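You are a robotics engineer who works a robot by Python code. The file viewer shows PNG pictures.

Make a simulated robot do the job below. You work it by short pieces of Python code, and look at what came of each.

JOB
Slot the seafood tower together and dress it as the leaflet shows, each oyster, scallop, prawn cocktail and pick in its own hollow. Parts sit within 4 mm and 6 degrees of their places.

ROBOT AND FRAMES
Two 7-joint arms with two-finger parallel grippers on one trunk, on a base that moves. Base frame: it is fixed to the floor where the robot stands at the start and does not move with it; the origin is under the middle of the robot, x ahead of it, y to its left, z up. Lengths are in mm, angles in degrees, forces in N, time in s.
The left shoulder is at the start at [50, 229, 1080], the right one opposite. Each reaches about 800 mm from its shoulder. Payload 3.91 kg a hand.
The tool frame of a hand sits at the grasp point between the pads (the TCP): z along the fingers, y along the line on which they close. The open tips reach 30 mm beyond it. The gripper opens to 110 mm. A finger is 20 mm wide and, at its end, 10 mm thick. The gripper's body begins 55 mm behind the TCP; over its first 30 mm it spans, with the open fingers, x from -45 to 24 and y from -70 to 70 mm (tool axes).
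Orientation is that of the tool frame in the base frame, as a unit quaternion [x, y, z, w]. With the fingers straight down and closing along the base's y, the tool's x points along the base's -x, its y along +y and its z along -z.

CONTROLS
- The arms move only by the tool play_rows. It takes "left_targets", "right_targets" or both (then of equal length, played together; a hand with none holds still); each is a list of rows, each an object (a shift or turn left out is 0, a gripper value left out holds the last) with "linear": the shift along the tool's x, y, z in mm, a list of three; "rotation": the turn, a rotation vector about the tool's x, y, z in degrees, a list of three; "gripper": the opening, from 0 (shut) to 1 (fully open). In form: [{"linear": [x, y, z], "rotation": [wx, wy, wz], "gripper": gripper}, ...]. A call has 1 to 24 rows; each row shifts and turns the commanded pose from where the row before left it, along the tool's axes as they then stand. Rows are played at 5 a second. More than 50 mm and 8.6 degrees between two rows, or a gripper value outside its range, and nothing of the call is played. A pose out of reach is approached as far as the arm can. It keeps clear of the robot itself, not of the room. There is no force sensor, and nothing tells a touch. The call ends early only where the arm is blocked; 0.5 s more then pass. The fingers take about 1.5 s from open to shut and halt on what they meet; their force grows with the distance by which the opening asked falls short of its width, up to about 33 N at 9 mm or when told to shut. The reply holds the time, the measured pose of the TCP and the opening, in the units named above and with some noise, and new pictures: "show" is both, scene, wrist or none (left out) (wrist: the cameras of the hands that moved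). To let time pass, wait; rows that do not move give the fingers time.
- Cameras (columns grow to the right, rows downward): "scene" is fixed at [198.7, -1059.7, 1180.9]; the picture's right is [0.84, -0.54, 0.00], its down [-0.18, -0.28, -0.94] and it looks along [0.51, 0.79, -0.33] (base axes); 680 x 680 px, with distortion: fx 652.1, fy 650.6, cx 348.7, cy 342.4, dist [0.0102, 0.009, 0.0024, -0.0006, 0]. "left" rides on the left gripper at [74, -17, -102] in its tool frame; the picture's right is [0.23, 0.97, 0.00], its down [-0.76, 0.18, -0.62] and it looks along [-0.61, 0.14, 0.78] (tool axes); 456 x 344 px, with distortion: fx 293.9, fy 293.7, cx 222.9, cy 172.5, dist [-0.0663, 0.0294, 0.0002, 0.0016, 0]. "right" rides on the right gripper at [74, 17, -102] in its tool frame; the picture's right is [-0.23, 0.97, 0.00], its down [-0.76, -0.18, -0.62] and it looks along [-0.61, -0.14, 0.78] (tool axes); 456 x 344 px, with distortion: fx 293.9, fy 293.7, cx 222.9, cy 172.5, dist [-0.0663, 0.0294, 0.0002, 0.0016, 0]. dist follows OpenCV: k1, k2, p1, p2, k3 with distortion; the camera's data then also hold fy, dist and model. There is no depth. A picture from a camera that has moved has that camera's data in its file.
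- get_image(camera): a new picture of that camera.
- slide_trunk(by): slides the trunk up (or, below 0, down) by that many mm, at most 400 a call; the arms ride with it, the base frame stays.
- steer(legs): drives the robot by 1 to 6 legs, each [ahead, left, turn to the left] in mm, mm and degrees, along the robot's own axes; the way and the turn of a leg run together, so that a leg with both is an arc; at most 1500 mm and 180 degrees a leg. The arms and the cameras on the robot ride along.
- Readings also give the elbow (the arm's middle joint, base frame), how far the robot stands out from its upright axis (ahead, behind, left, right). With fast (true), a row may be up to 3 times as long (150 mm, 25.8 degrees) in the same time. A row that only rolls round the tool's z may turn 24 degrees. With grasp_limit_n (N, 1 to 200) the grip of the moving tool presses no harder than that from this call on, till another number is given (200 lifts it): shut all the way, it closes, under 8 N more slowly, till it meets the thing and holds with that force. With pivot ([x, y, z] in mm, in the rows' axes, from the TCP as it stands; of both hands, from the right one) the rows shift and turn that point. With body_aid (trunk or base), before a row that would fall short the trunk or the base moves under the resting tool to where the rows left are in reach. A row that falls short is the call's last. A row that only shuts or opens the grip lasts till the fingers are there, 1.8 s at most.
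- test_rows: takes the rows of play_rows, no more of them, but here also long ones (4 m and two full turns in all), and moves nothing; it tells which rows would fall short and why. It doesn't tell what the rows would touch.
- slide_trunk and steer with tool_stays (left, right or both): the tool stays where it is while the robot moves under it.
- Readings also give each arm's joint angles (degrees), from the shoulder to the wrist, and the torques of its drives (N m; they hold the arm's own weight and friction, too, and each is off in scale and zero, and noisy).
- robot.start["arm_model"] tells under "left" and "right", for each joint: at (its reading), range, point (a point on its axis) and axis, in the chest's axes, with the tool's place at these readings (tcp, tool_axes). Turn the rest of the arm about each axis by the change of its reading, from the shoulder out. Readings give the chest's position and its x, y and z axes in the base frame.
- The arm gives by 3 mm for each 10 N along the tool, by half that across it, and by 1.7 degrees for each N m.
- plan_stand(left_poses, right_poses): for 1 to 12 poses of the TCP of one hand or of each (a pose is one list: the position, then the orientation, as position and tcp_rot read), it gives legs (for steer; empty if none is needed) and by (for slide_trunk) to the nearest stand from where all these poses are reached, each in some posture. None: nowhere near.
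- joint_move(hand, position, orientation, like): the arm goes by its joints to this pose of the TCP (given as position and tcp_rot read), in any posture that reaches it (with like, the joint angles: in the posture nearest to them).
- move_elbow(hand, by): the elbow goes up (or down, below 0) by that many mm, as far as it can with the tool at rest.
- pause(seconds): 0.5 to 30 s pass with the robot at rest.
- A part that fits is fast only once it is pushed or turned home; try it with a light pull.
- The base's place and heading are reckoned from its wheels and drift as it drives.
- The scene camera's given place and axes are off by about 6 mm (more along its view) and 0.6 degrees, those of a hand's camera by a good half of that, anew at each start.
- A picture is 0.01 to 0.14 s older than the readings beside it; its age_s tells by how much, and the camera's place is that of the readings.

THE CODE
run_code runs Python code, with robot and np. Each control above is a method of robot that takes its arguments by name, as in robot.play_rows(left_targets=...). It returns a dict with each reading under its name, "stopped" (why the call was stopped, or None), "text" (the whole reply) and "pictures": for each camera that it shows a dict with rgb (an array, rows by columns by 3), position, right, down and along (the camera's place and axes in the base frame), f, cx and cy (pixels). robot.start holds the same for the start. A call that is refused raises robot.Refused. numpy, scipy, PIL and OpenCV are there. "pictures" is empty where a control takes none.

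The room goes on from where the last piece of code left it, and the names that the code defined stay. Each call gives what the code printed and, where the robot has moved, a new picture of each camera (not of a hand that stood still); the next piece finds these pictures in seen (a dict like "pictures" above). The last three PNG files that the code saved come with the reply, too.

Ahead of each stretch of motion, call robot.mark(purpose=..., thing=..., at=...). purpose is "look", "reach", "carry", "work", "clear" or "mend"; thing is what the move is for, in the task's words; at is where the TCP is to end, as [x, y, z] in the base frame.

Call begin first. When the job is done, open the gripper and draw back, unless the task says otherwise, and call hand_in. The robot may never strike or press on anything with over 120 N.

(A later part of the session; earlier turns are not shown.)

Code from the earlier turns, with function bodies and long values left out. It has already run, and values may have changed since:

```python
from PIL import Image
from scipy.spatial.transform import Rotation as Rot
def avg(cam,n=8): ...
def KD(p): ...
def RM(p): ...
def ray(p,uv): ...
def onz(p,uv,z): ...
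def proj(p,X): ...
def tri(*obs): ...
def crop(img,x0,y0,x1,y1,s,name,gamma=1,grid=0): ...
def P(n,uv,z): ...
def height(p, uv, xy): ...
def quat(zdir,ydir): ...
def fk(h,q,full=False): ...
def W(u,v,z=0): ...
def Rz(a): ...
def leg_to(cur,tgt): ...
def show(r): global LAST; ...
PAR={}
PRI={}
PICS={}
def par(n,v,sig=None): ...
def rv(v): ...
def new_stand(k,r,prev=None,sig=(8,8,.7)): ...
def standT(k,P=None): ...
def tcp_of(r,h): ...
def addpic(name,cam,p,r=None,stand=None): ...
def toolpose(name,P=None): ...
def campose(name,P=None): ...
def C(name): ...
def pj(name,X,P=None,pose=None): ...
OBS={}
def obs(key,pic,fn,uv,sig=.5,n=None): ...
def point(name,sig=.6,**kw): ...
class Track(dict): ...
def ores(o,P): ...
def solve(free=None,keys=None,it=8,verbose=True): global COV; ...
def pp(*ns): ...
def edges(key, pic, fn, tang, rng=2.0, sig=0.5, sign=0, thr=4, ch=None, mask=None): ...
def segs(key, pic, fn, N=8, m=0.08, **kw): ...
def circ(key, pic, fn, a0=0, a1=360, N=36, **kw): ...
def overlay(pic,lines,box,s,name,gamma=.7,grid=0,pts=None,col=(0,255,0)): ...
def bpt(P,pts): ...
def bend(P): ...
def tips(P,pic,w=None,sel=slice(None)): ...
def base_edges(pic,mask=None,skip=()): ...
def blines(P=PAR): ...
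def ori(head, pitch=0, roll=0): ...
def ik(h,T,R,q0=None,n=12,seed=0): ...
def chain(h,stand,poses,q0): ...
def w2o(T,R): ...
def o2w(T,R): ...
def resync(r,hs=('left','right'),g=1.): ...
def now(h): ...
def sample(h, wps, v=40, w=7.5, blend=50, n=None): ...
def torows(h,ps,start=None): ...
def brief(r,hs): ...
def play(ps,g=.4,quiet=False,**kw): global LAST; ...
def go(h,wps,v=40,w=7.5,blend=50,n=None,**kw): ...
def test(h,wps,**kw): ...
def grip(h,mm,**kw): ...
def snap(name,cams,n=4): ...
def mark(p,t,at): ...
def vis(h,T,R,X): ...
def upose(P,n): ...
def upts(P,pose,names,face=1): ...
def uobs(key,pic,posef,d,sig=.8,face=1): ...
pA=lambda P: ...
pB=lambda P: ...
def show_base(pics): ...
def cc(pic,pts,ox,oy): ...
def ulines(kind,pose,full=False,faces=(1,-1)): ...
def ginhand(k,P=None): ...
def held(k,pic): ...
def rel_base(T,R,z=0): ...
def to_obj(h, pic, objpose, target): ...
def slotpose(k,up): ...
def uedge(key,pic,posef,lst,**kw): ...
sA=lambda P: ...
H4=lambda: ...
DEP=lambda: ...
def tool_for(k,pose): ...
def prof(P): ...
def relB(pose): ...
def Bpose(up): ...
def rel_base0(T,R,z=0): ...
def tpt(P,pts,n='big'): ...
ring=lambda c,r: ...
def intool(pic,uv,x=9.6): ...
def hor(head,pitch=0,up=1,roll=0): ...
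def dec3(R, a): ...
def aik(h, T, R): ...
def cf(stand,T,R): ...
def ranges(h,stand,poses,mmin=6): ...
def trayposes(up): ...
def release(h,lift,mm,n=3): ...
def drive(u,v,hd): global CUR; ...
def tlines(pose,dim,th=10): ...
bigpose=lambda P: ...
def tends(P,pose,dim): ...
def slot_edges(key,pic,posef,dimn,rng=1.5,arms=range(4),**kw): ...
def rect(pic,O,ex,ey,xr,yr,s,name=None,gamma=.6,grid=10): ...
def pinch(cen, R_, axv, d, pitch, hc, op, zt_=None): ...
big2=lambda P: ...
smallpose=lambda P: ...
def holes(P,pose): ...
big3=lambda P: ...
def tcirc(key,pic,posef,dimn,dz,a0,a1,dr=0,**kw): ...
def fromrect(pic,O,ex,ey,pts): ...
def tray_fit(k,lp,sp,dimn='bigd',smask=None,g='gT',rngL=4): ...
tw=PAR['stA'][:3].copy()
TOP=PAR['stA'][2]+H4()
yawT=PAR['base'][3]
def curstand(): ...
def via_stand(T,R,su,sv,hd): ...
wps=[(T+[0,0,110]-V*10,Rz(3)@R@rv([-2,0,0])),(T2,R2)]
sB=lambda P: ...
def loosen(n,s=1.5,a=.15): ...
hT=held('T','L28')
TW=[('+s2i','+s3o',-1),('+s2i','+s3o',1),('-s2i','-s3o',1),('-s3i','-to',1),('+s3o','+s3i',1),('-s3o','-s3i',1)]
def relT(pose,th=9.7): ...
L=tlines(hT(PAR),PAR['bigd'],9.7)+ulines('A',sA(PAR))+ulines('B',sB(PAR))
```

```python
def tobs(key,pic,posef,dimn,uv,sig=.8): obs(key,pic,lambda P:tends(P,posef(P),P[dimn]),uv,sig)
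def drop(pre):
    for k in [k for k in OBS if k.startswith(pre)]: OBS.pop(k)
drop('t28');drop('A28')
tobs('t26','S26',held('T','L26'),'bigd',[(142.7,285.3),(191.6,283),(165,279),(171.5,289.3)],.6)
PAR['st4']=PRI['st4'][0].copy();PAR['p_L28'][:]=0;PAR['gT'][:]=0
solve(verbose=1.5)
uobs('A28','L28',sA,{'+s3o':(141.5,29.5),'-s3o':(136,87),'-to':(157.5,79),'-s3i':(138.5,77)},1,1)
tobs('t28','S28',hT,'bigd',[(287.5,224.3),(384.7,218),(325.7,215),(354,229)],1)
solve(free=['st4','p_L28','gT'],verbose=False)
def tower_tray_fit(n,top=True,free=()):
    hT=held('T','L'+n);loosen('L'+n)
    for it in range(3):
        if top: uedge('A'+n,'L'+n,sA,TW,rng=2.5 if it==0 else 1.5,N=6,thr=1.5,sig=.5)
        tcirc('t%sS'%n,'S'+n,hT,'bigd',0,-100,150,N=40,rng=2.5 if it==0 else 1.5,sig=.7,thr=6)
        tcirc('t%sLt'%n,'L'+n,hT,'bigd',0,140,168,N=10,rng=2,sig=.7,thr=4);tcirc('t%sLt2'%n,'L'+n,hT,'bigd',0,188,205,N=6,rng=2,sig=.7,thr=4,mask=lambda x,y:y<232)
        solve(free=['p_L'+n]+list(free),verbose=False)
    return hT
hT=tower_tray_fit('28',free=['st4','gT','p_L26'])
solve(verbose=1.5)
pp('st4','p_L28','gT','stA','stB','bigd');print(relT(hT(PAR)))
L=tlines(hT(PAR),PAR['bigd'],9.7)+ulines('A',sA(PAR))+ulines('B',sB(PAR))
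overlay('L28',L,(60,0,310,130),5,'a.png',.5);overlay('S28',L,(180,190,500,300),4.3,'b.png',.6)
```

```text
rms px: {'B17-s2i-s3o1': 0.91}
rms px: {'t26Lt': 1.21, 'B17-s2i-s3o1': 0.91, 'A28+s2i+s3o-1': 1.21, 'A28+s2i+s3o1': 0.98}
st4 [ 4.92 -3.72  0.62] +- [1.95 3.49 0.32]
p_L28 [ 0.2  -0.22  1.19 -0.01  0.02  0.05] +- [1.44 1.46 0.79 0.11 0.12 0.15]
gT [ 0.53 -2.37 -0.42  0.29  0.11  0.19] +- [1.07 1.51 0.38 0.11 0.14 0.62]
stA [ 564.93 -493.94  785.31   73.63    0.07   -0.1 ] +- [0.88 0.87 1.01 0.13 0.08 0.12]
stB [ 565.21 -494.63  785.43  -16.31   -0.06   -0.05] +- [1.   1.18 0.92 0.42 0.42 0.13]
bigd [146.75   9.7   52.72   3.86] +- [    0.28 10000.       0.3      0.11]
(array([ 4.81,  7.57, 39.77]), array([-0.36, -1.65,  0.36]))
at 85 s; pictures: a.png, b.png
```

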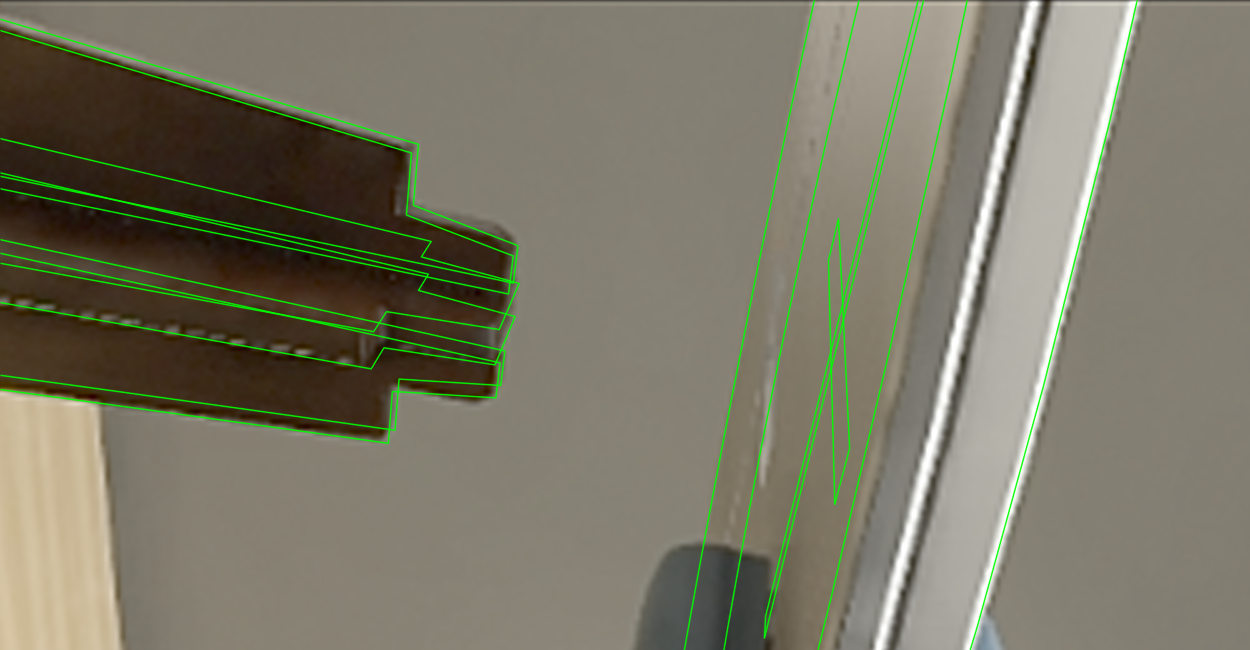

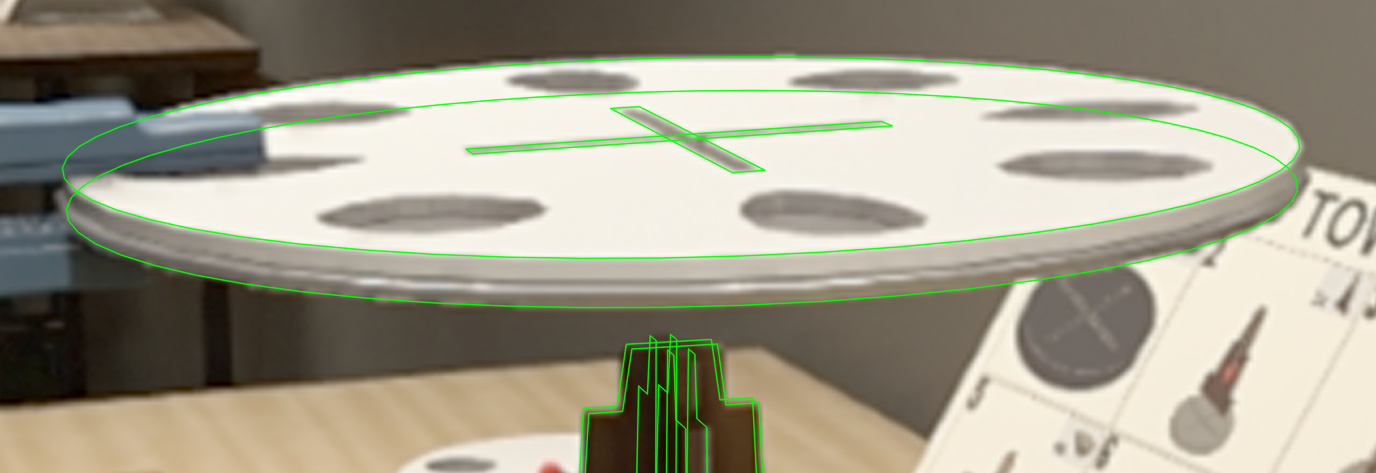

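```python
def under(pose,dim,th=9.7):
    T,R=pose;return tlines((T-R[:,2]*th,R),dim,0)[:3]
ims=[]
for n in('26','27','28'):
    ims.append(crop(PICS['L'+n],195,15,240,125,9,None,.5,grid=10))
ims.append(overlay('L28',under(hT(PAR),PAR['bigd']),(195,15,240,125),9,None,.5))
Image.fromarray(np.hstack(ims)).save('a.png')
T,R=hT(PAR)
for nm,p in dict(near=[-52.7,-3.86,-9.7],near2=[-52.7,3.86,-9.7],mid=[-3.86,-3.86,-9.7],far=[52.7,-3.86,-9.7],lft=[3.86,52.7,-9.7],mid2=[3.86,3.86,-9.7],mid3=[3.86,-3.86,-9.7]).items(): print(nm,pj('L28',T+R@p))
rect('L28',T-R[:,2]*9.7,R[:,0],R[:,1],(-110,110),(-70,70),5,'b.png',.5)
```

```text
near [[211.58  97.09]]
near2 [[214.2   85.74]]
mid [[213.46  70.4 ]]
far [[214.96  49.21]]
lft [[231.59 -13.03]]
mid2 [[215.84  57.38]]
mid3 [[213.7   67.02]]
at 85 s; pictures: a.png, b.png
```

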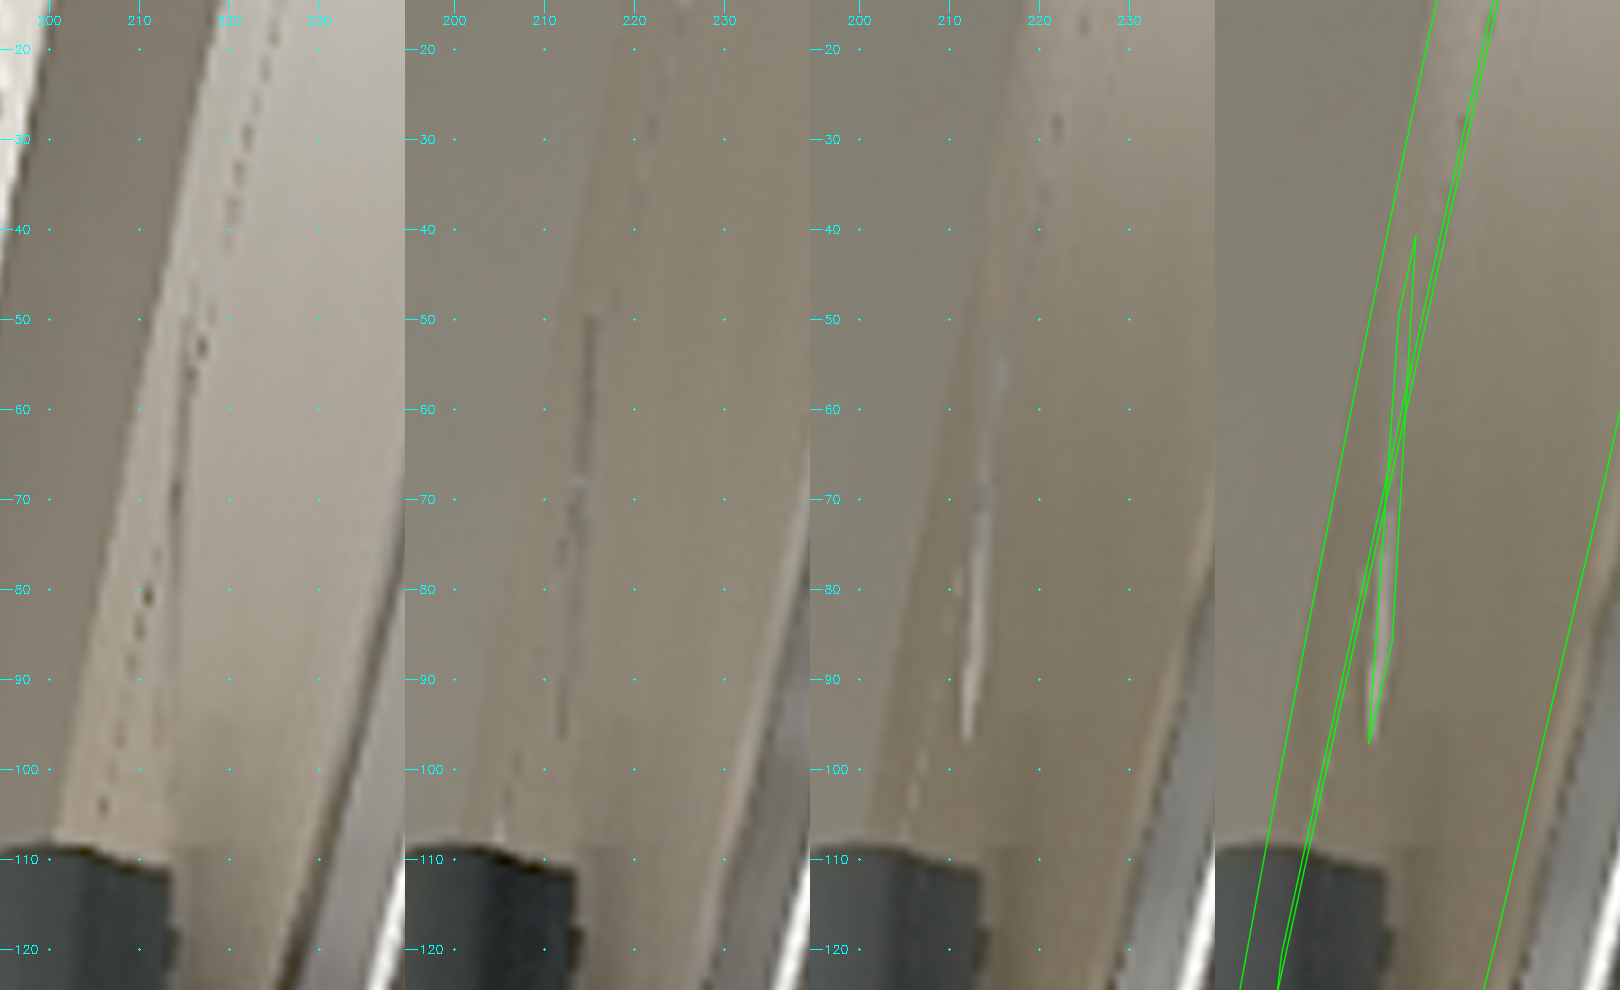

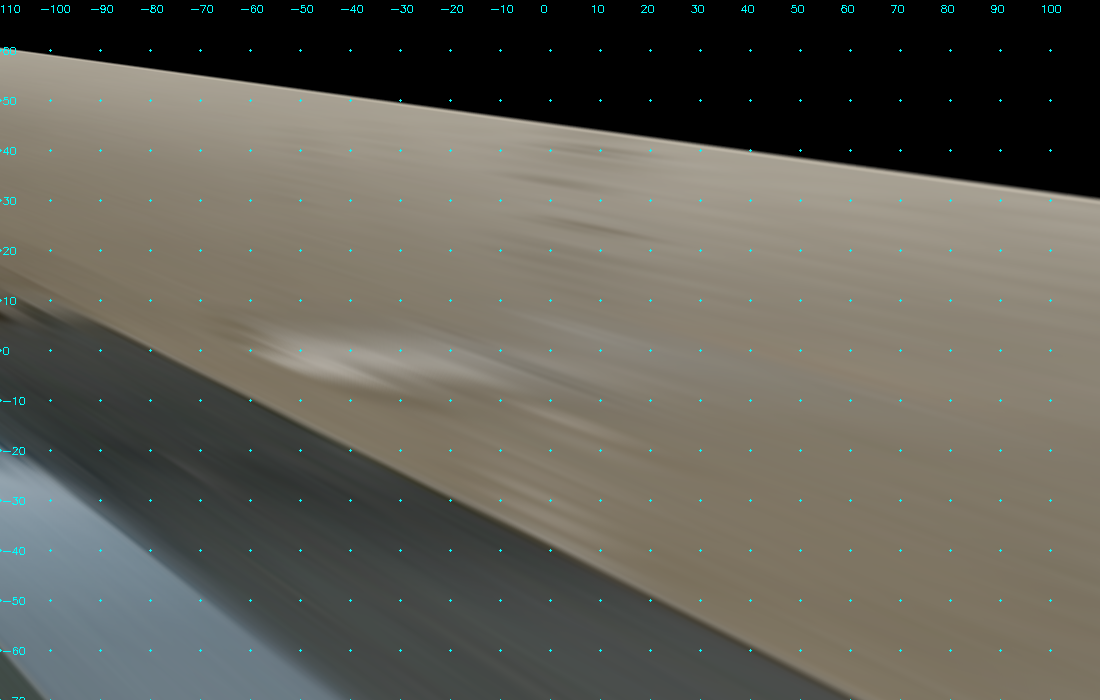

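```python
def lpts(posef,pts):
    pts=np.array(pts,float)
    def f(P): T,R=posef(P);return pts@R.T+T
    return f
obs('tu28','L28',lpts(hT,[[-52.7,-3.86,-9.7],[-3.86,-3.86,-9.7],[52.7,-3.86,-9.7]]),[(211.8,96.8),(213.7,70.5),(215.3,49.5)],.6)
solve(verbose=1.5);print(relT(hT(PAR)))
def traypose(up,pitch=0):
    top=(sA(PAR)[0]+sA(PAR)[1]@[0,0,H4()]+sB(PAR)[0]+sB(PAR)[1]@[0,0,H4()])/2
    return top+[0,0,up+9.7],Rz((PAR['stA'][3]-90+PAR['stB'][3])/2)@rv([0,pitch,0])
T,R=to_obj('left','L28',hT(PAR),traypose(6,-.3))
go('left',[(T,R)],v=12,g=0)
snap('29',['left','scene'])
hT=tower_tray_fit('29');print(relT(hT(PAR)));pp('p_L29')
L=tlines(hT(PAR),PAR['bigd'],9.7)+ulines('A',sA(PAR))+ulines('B',sB(PAR))
overlay('L29',ulines('A',sA(PAR))+under(hT(PAR),PAR['bigd']),(100,0,310,130),6,'a.png',.5);overlay('S29',L,(180,210,500,320),4.3,'b.png',.6)
```

```text
rms px: {'t26Lt': 1.22, 'B17-s2i-s3o1': 0.91, 'A28+s2i+s3o-1': 1.21, 'A28+s2i+s3o1': 0.98}
(array([ 4.85,  7.57, 39.88]), array([-0.36, -1.66,  0.22]))
t 86.7 stopped None
left world [ 440.91 -455.13 1039.  ] meas-cmd [-0.23  0.06 -2.93] [-0.27 -0.05  0.13] w 9.8 
  q [79.5, 44.2, -95.6, 133.0, -14.3, -98.7, 4.6] elbow [364.3, -124.1, 1065.1] 
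  tq [16.62, 0.56, 9.01, 0.67, -3.69, 0.18, -0.14] chest [-76.6, -387.7, 1109.0]
L29 cam-tcp [-0.51  0.89  1.26] [ 0.2  -0.01  0.15]
(array([-0.3 , -0.23,  3.65]), array([-0.16, -0.29, -0.13]))
p_L29 [-0.44 -0.31  1.   -0.04  0.13  0.01] +- [0.32 0.37 0.23 0.06 0.09 0.15]
at 87 s; pictures: scene, left, a.png, b.png
```

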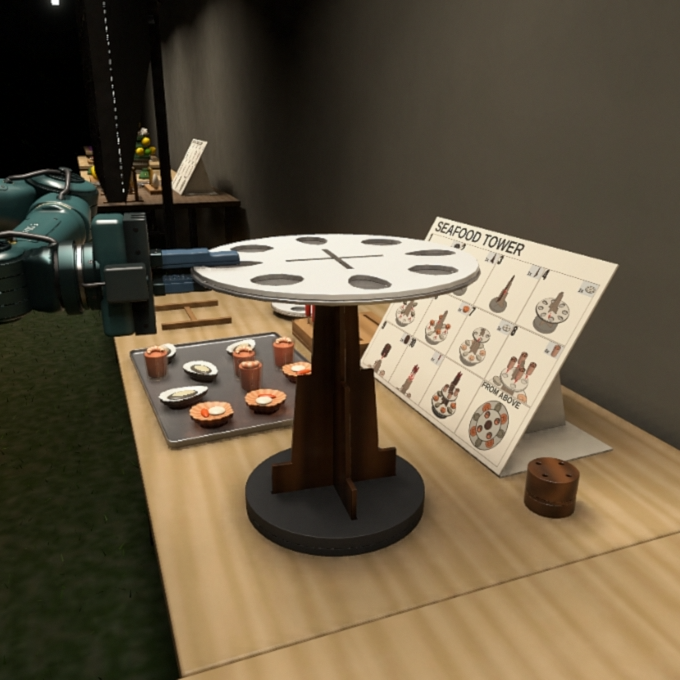

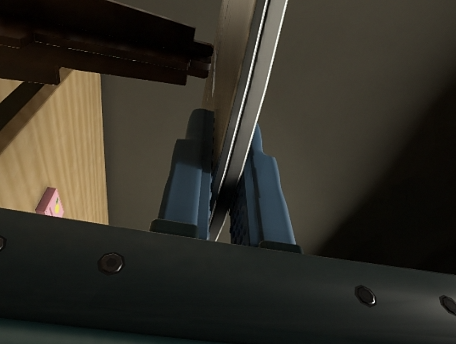

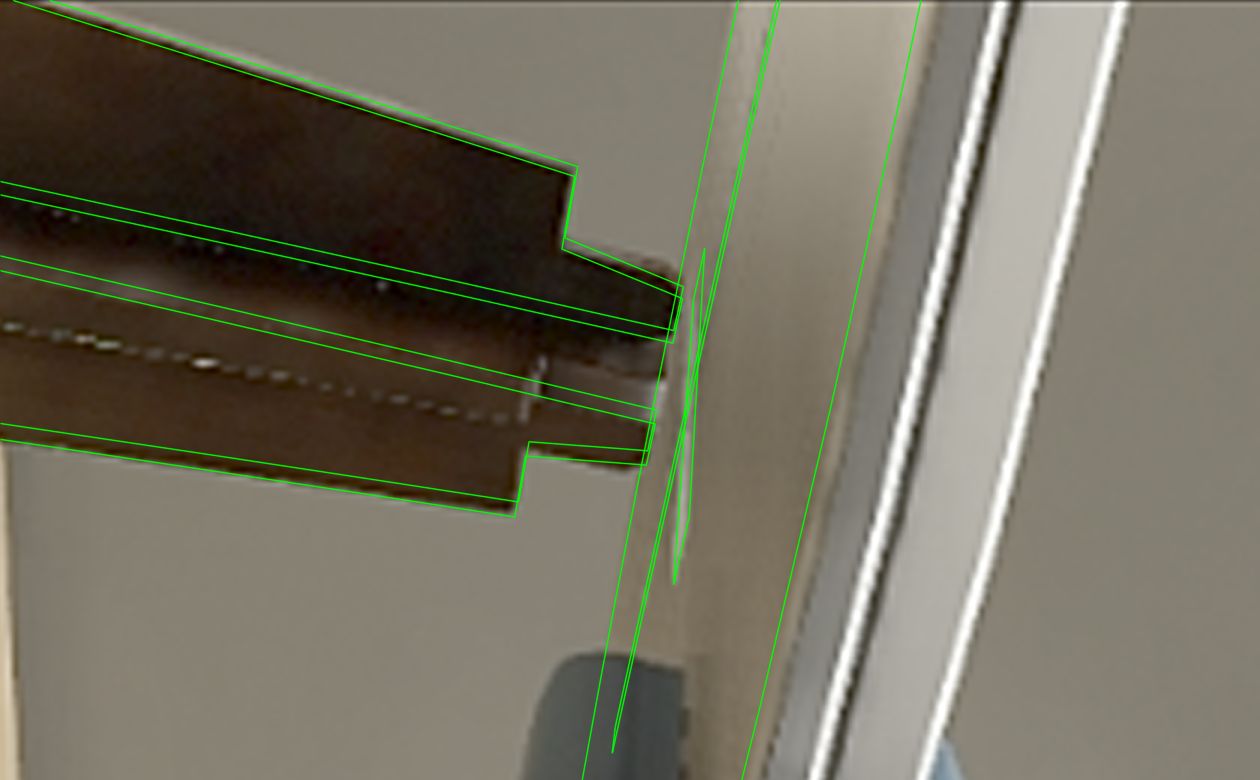

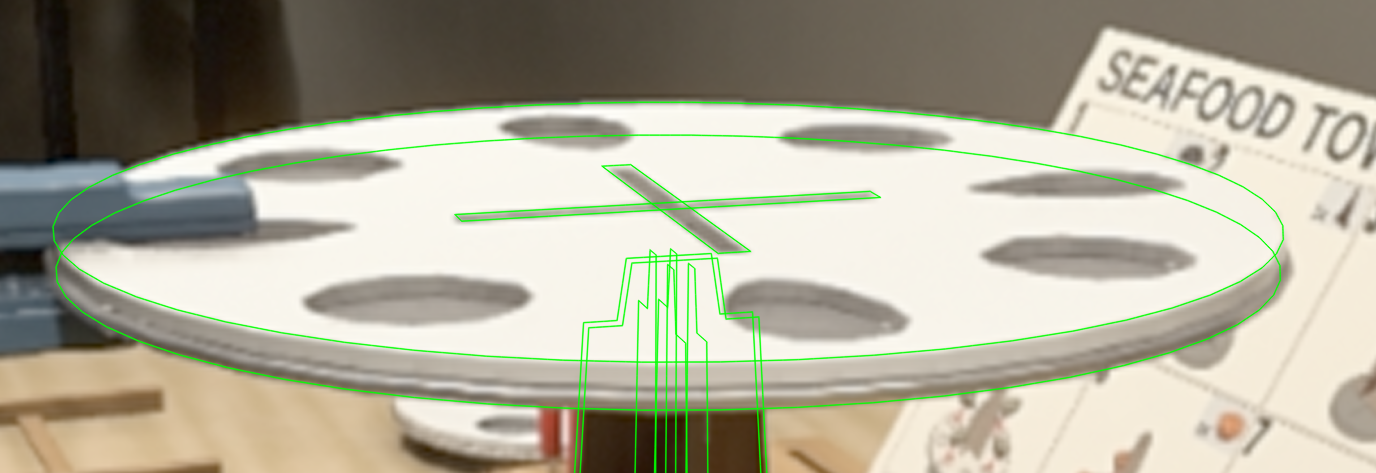

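```python
mark('work','large tray',now('left')[0]-[0,0,222])
T,R=now('left');T=T+Rz(yawT)@[.3,.1,0]
go('left',[(T-[0,0,10],R),(T-[0,0,30],R)],v=[3.5,6],blend=0,g=0)
snap('30',['left','scene'])
hT=tower_tray_fit('30',top=False);print(relT(hT(PAR)));pp('p_L30')
L=tlines(hT(PAR),PAR['bigd'],9.7)+ulines('A',sA(PAR))+ulines('B',sB(PAR))
overlay('S30',L,(180,230,500,340),4.3,'b.png',.6);crop(PICS['S30'],280,255,400,310,10,'a.png',.7)
```

```text
t 88.6 stopped None
left world [ 441.12 -455.53 1008.7 ] meas-cmd [-0.35 -0.35 -3.23] [-0.29 -0.17  0.02] w 9.8 
  q [76.2, 43.7, -99.5, 130.8, -19.7, -98.3, 8.0] elbow [363.2, -125.5, 1052.3] 
  tq [15.67, 0.4, 8.6, 1.2, -3.64, -0.24, -0.13] chest [-76.5, -388.5, 1114.6]
L30 cam-tcp [ 1.62  1.9  -0.46] [0.15 0.02 0.11]
(array([ -0.23,   0.66, -25.85]), array([-0.12, -0.42, -0.24]))
p_L30 [ 0.26 -0.14  1.03  0.01  0.13 -0.  ] +- [1.   1.02 0.4  0.07 0.09 0.15]
at 89 s; pictures: scene, left, b.png, a.png
```

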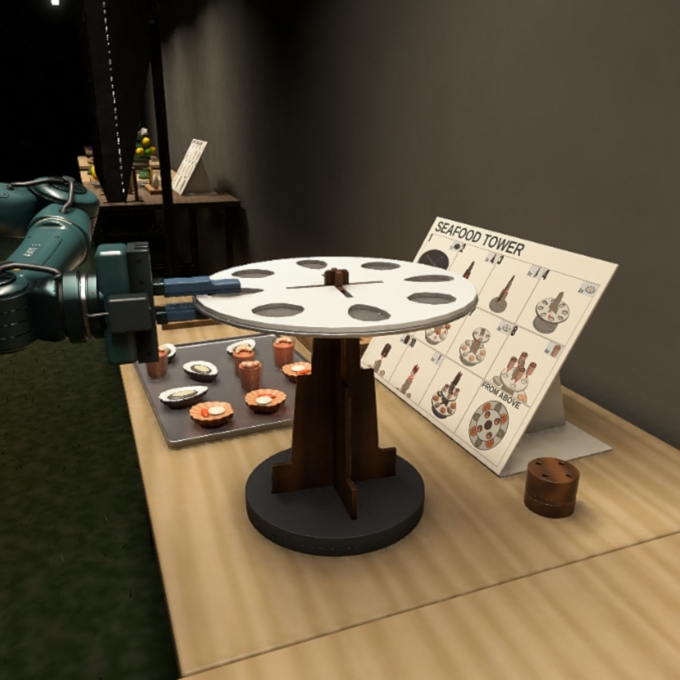

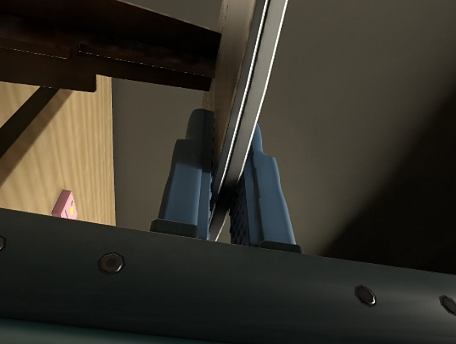

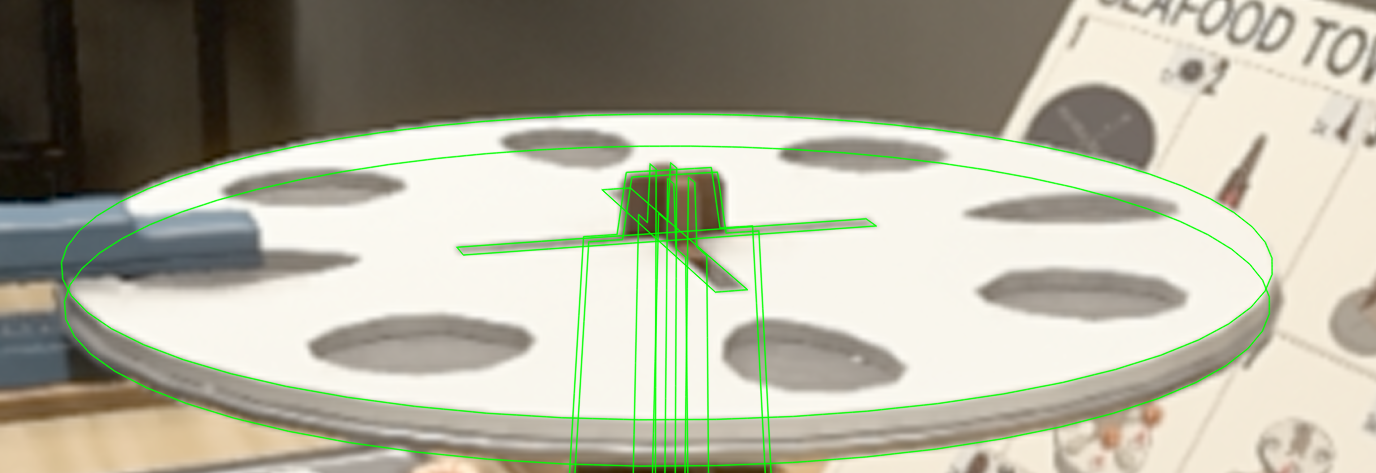

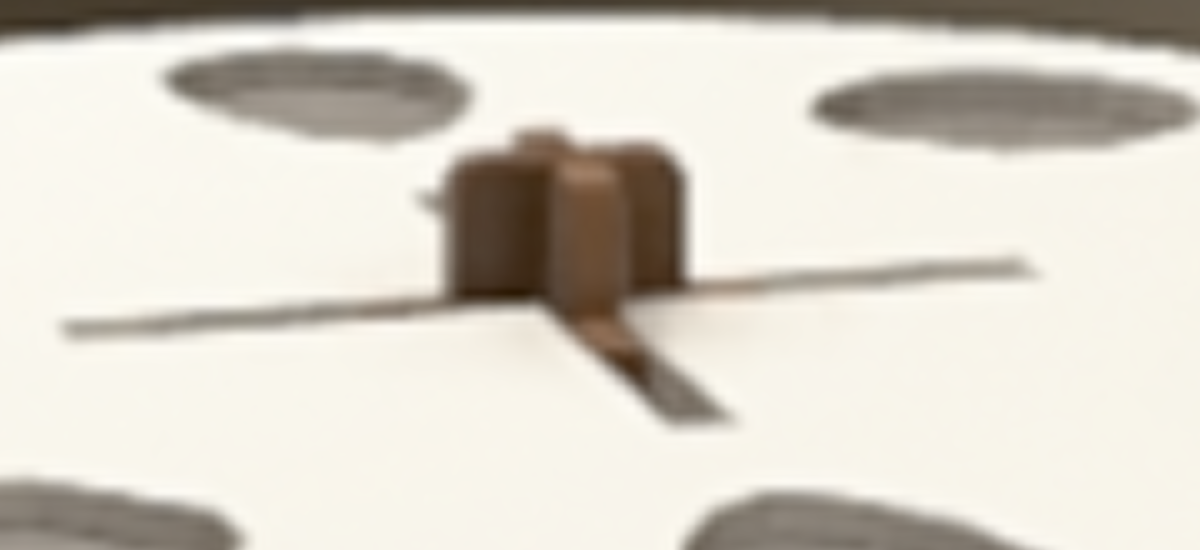

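```python
T,R=now('left')
go('left',[(T-[0,0,80],R),(T-[0,0,100],R),(T-[0,0,140],R)],v=[16,7,14],blend=0,g=0)
snap('31',['left','scene'])
hT=tower_tray_fit('31',top=False);print(relT(hT(PAR)));pp('p_L31')
L=tlines(hT(PAR),PAR['bigd'],9.7)
overlay('S31',L,(60,250,500,560),3,'b.png',.6)
```

```text
t 91.5 stopped None
left world [ 440.91 -455.03  867.6 ] meas-cmd [-0.55  0.15 -4.33] [-0.16  0.33 -0.16] w 9.8 
  q [62.7, 38.4, -109.9, 114.1, -35.2, -95.4, 22.4] elbow [342.8, -139.1, 992.0] 
  tq [16.35, 1.18, 7.66, 2.92, -3.36, -1.02, -0.18] chest [-76.4, -388.6, 1114.1]
L31 cam-tcp [1.98 0.3  1.23] [0.   0.03 0.14]
(array([   0.45,    0.76, -169.55]), array([-0.09, -0.01, -0.42]))
p_L31 [ 0.43 -0.28  0.16  0.03  0.09 -0.  ] +- [0.88 0.91 0.56 0.09 0.1  0.15]
at 91 s; pictures: scene, left, b.png
```

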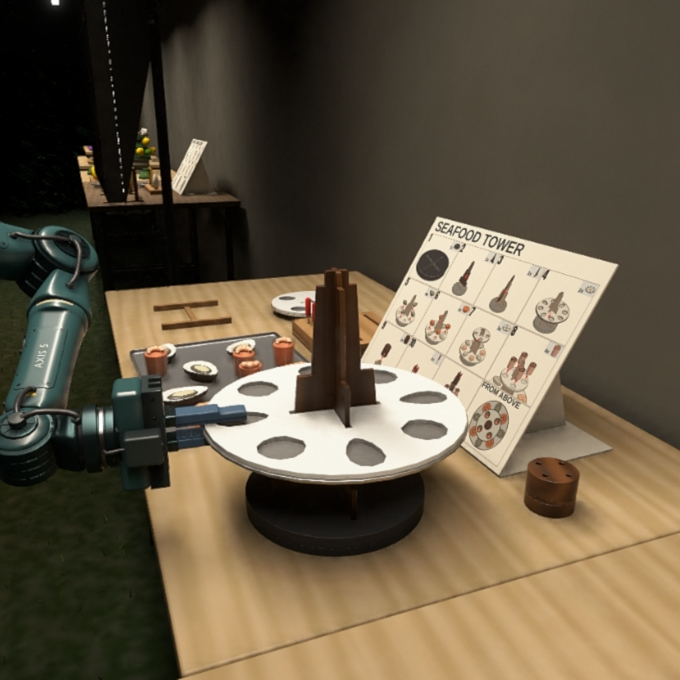

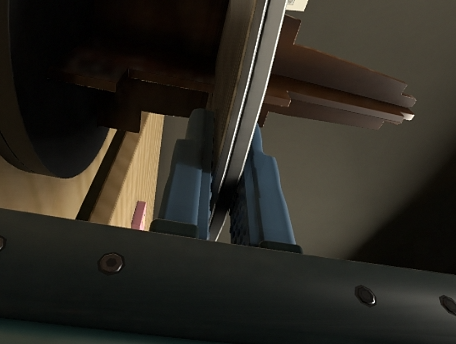

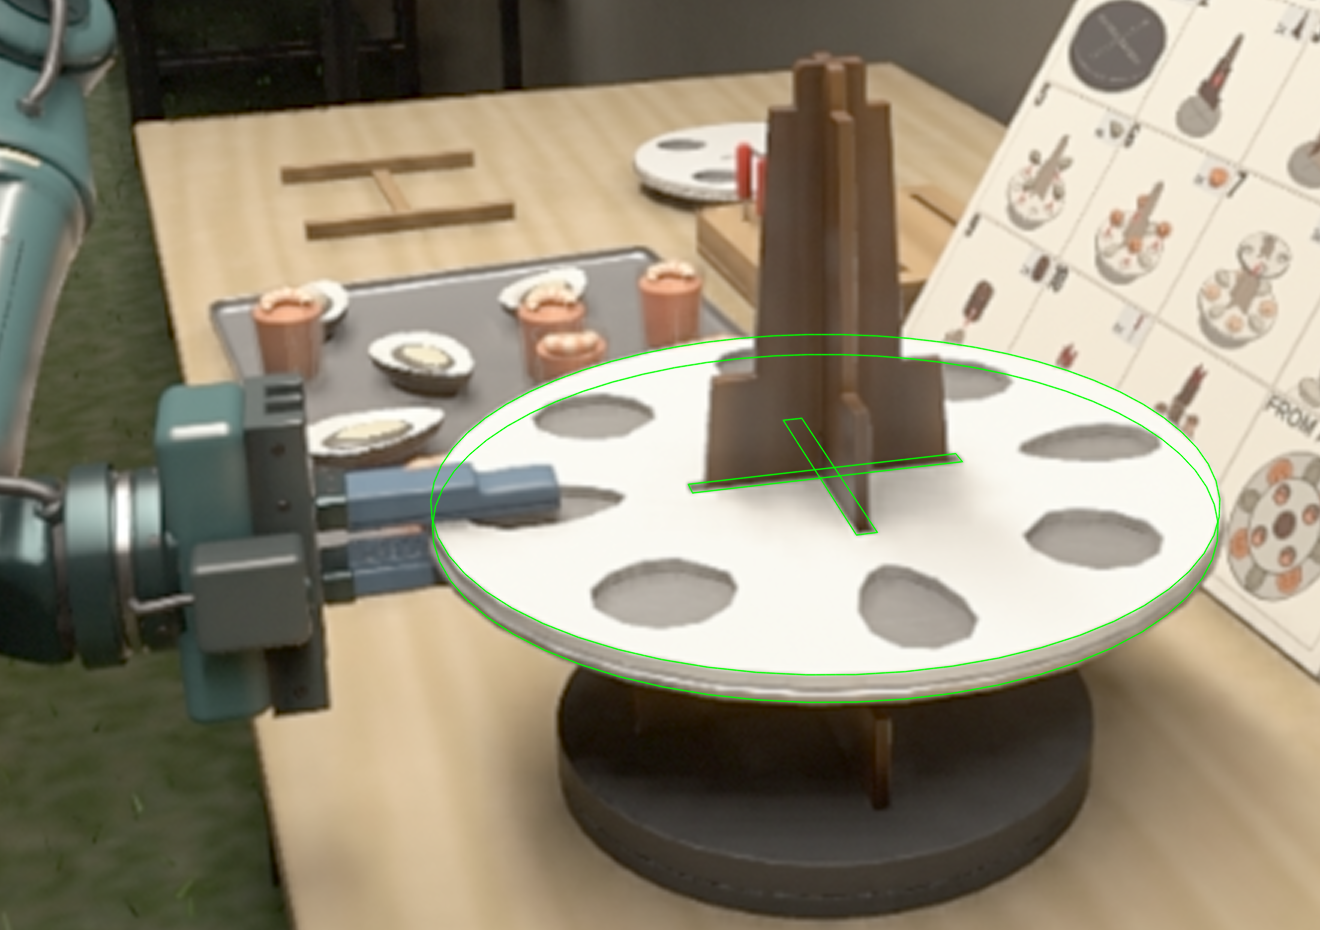

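```python
T,R=toolpose('L31');c=C('S31')
def intool2(pic,tp,uv,x):
    T,R=toolpose(tp);c=C(pic);o=R.T@(c['position']-T);d=ray(c,uv)@R;t=(x-o[0])/d[:,0];return o+d*t[:,None]
print(intool2('S31','L31',[(169,485.5),(151,488),(135,490.5),(161,389),(143,391)],-24))
box=np.array([[x,y,z] for x,y,z in[(-24,-66,-55),(-24,66,-55),(24,66,-55),(24,-66,-55),(-24,-66,-55),(-24,-66,-110),(-24,66,-110),(-24,66,-55)]])@R.T+T
overlay('S31',[box],(0,360,200,510),6,'a.png',.6)
```

```text
[[-24.   -53.1  -58.11]
 [-24.   -53.02 -76.29]
 [-24.   -53.26 -92.24]
 [-24.    57.38 -57.38]
 [-24.    57.22 -74.59]]
at 91 s; pictures: a.png
```

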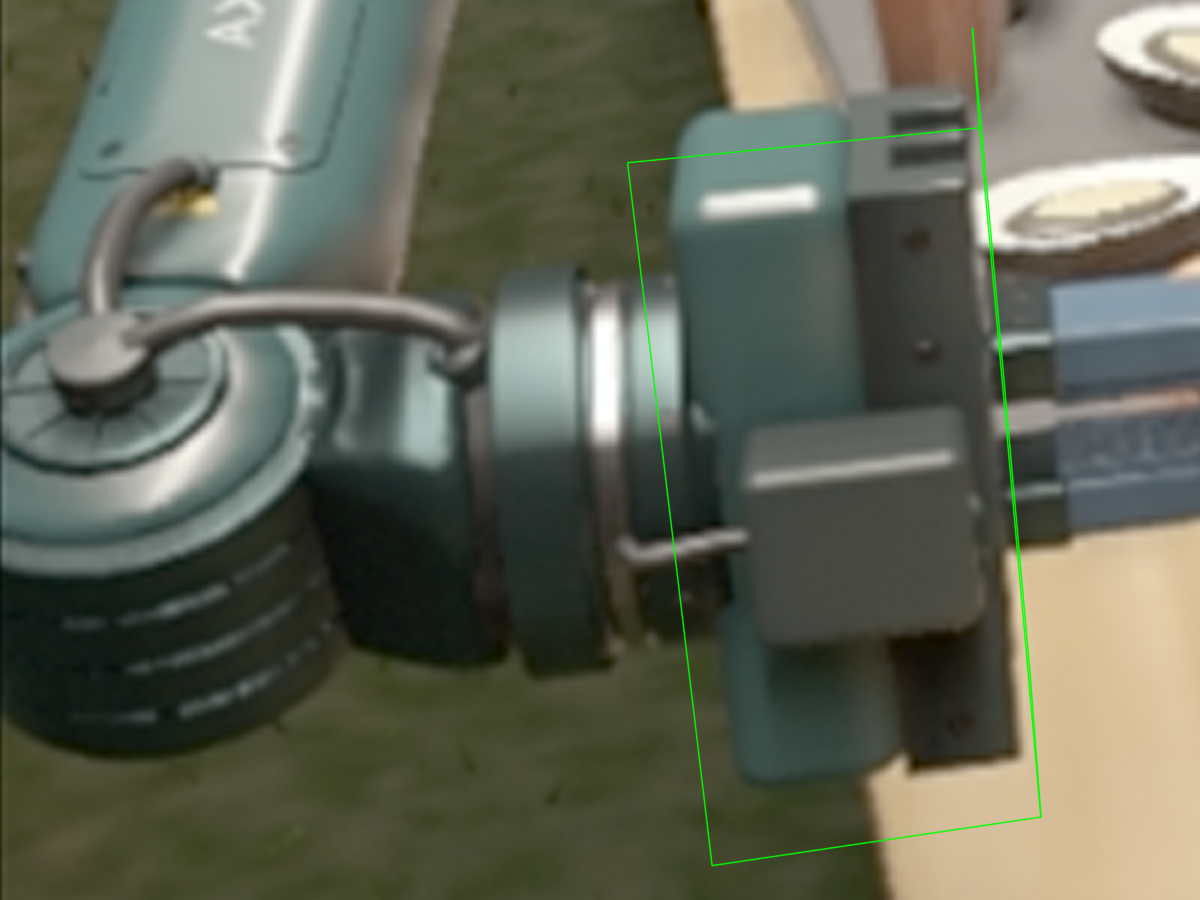

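```python
T,R=now('left');T=T+Rz(yawT)@[-.3,-.4,0];R=Rz(.2)@R
go('left',[(T-[0,0,40],R),(T-[0,0,55],R)],v=[12,4],blend=0,g=0)
snap('32',['left','scene'])
hT=tower_tray_fit('32',top=False);print(relT(hT(PAR)));pp('p_L32')
L=tlines(hT(PAR),PAR['bigd'],9.7)
overlay('S32',L,(60,250,500,560),3,'b.png',.6);crop(PICS['L32'],100,0,330,200,5,'a.png',.45)
```

```text
t 93.7 stopped None
left world [ 440.33 -456.63  814.3 ] meas-cmd [-0.74 -1.15 -2.63] [-0.01  0.14 -0.07] w 9.8 
  q [56.8, 34.9, -110.9, 104.8, -39.4, -94.3, 27.4] elbow [332.1, -155.3, 961.4] 
  tq [14.79, 0.2, 6.91, 2.21, -3.24, -1.13, -0.05] chest [-76.5, -388.5, 1114.1]
L32 cam-tcp [2.05 1.1  0.33] [-0.03 -0.05  0.04]
(array([  -0.35,    0.06, -222.04]), array([-0.03, -0.22, -0.15]))
p_L32 [ 0.29  0.15  0.1  -0.07  0.07  0.  ] +- [0.84 0.87 0.61 0.1  0.11 0.15]
at 94 s; pictures: scene, left, b.png, a.png
```

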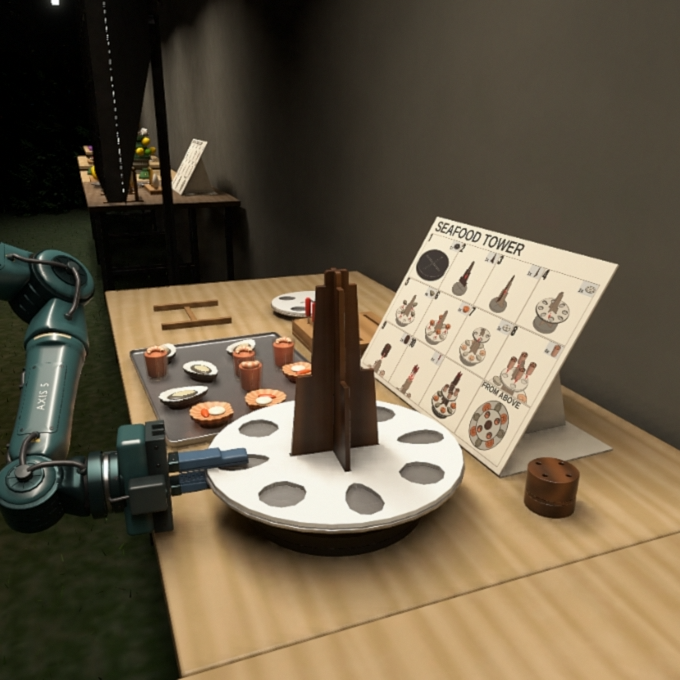

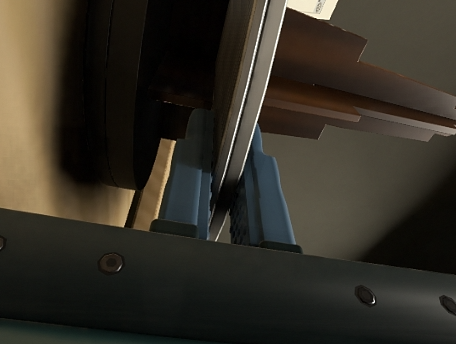

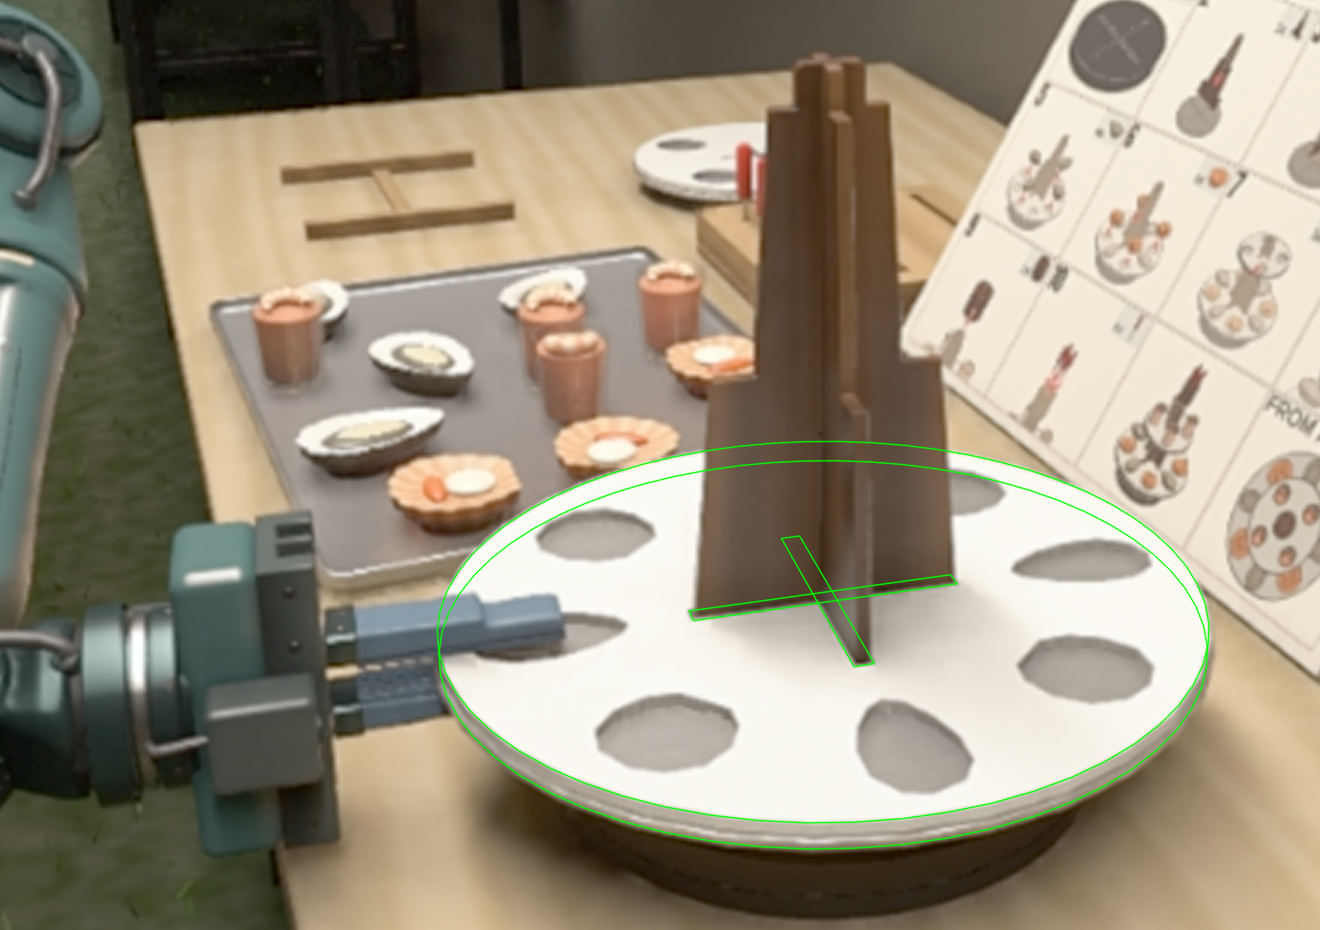

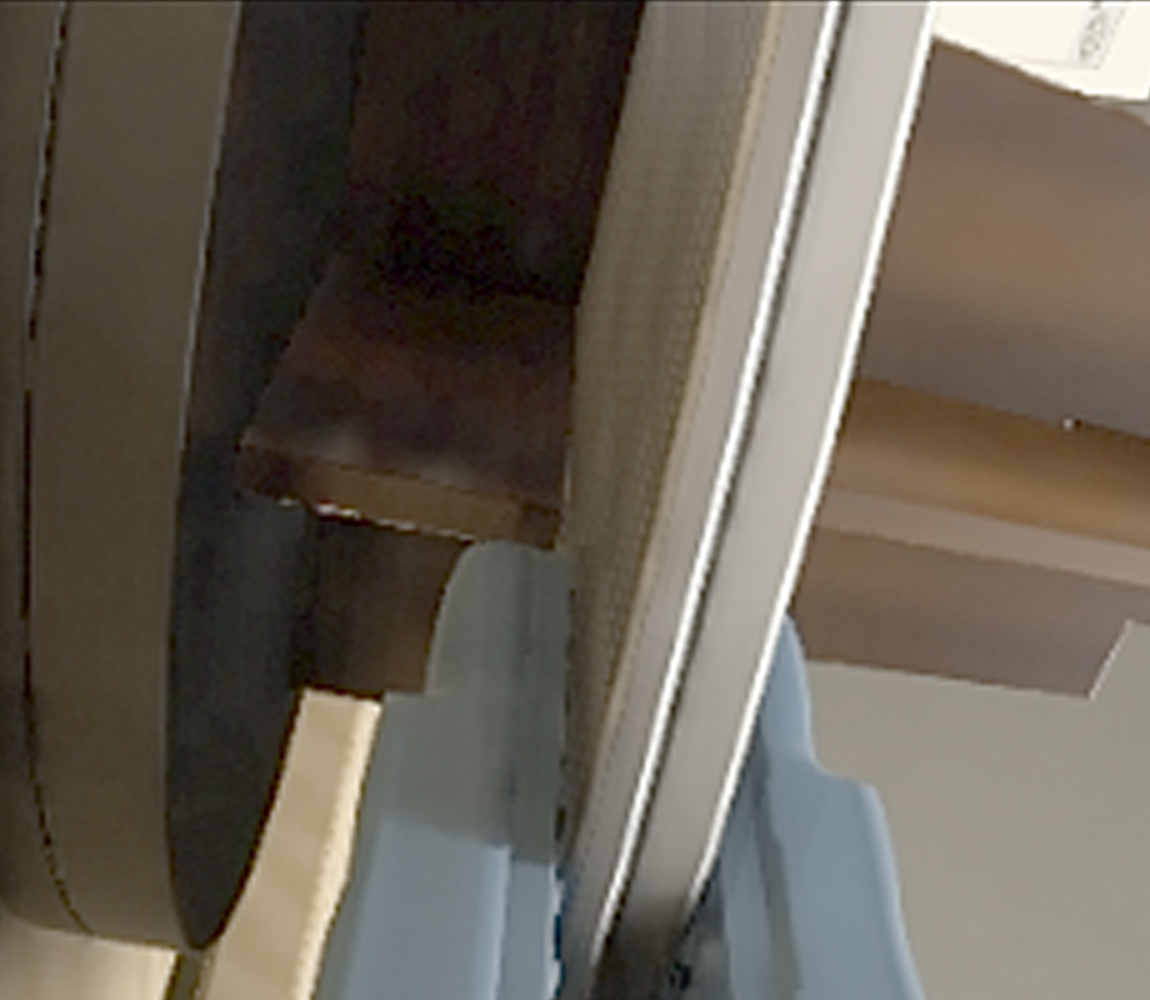

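```python
T,R=now('left')
r=go('left',[(T-[0,0,3],R)],v=3,g=0)
T,R=now('left');mark('clear','large tray',T-R[:,2]*90)
play({'left':release('left',0,28)},g=0)
T,R=now('left')
go('left',[(T-R[:,2]*85+[0,0,2],R)],v=25,g=1)
snap('33',['left','scene'])
par('T1',np.r_[traypose(-221)[0],yawT,0,0],[2,2,3,1.5,1,1]);pT1=lambda P:upose(P,'T1')
for it in range(2):
    tcirc('T1S','S33',pT1,'bigd',0,0,360,N=60,rng=2,sig=.7,thr=6,mask=lambda x,y:not(285<x<385 and y<430));solve(free=['T1'],verbose=False)
pp('T1');print(relT(pT1(PAR)))
overlay('S33',tlines(pT1(PAR),PAR['bigd'],9.7),(190,380,480,560),4.5,'b.png',.7);crop(PICS['L33'],100,0,330,200,5,'a.png',.45)
```

```text
t 94.2 stopped None
left world [ 440.52 -455.73  814.7 ] meas-cmd [-0.54 -0.25  0.77] [-0.33 -0.39  0.05] w 9.8 
  q [56.4, 34.7, -110.9, 104.1, -40.1, -94.4, 28.0] elbow [333.5, -154.3, 962.1] 
  tq [12.66, -0.18, 5.18, 1.33, -2.01, -0.64, -0.12] chest [-77.5, -388.7, 1114.5]
t 95.9 stopped None
left world [ 442.12 -455.51  811.9 ] meas-cmd [ 1.06 -0.05 -2.03] [ 0.07 -0.11  0.05] w 28.1 
  q [56.5, 34.7, -111.0, 104.0, -39.7, -94.1, 27.9] elbow [334.6, -155.8, 963.9] 
  tq [10.45, 1.81, 3.87, 1.81, -0.76, -0.02, -0.11] chest [-77.6, -388.7, 1114.4]
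t 97.3 stopped None
left world [ 360.66 -433.04  813.4 ] meas-cmd [ 1.19 -1.35 -1.86] [ 0.07 -0.11  0.05] w 28.1 
  q [46.1, 36.0, -109.3, 114.2, -50.1, -103.5, 20.3] elbow [306.5, -133.4, 929.8] 
  tq [8.24, 0.58, 2.96, 2.73, -0.87, -0.07, -0.13] chest [-77.7, -388.5, 1115.6]
L33 cam-tcp [1.91 0.37 0.82] [-0. -0.  0.]
T1 [ 565.22 -494.27  820.08  -16.18    0.13   -0.07] +- [0.48 0.73 0.48 1.5  0.11 0.1 ]
(array([   0.11,    0.19, -222.29]), array([ 0.13, -0.07, -0.03]))
at 97 s; pictures: scene, left, b.png, a.png
```

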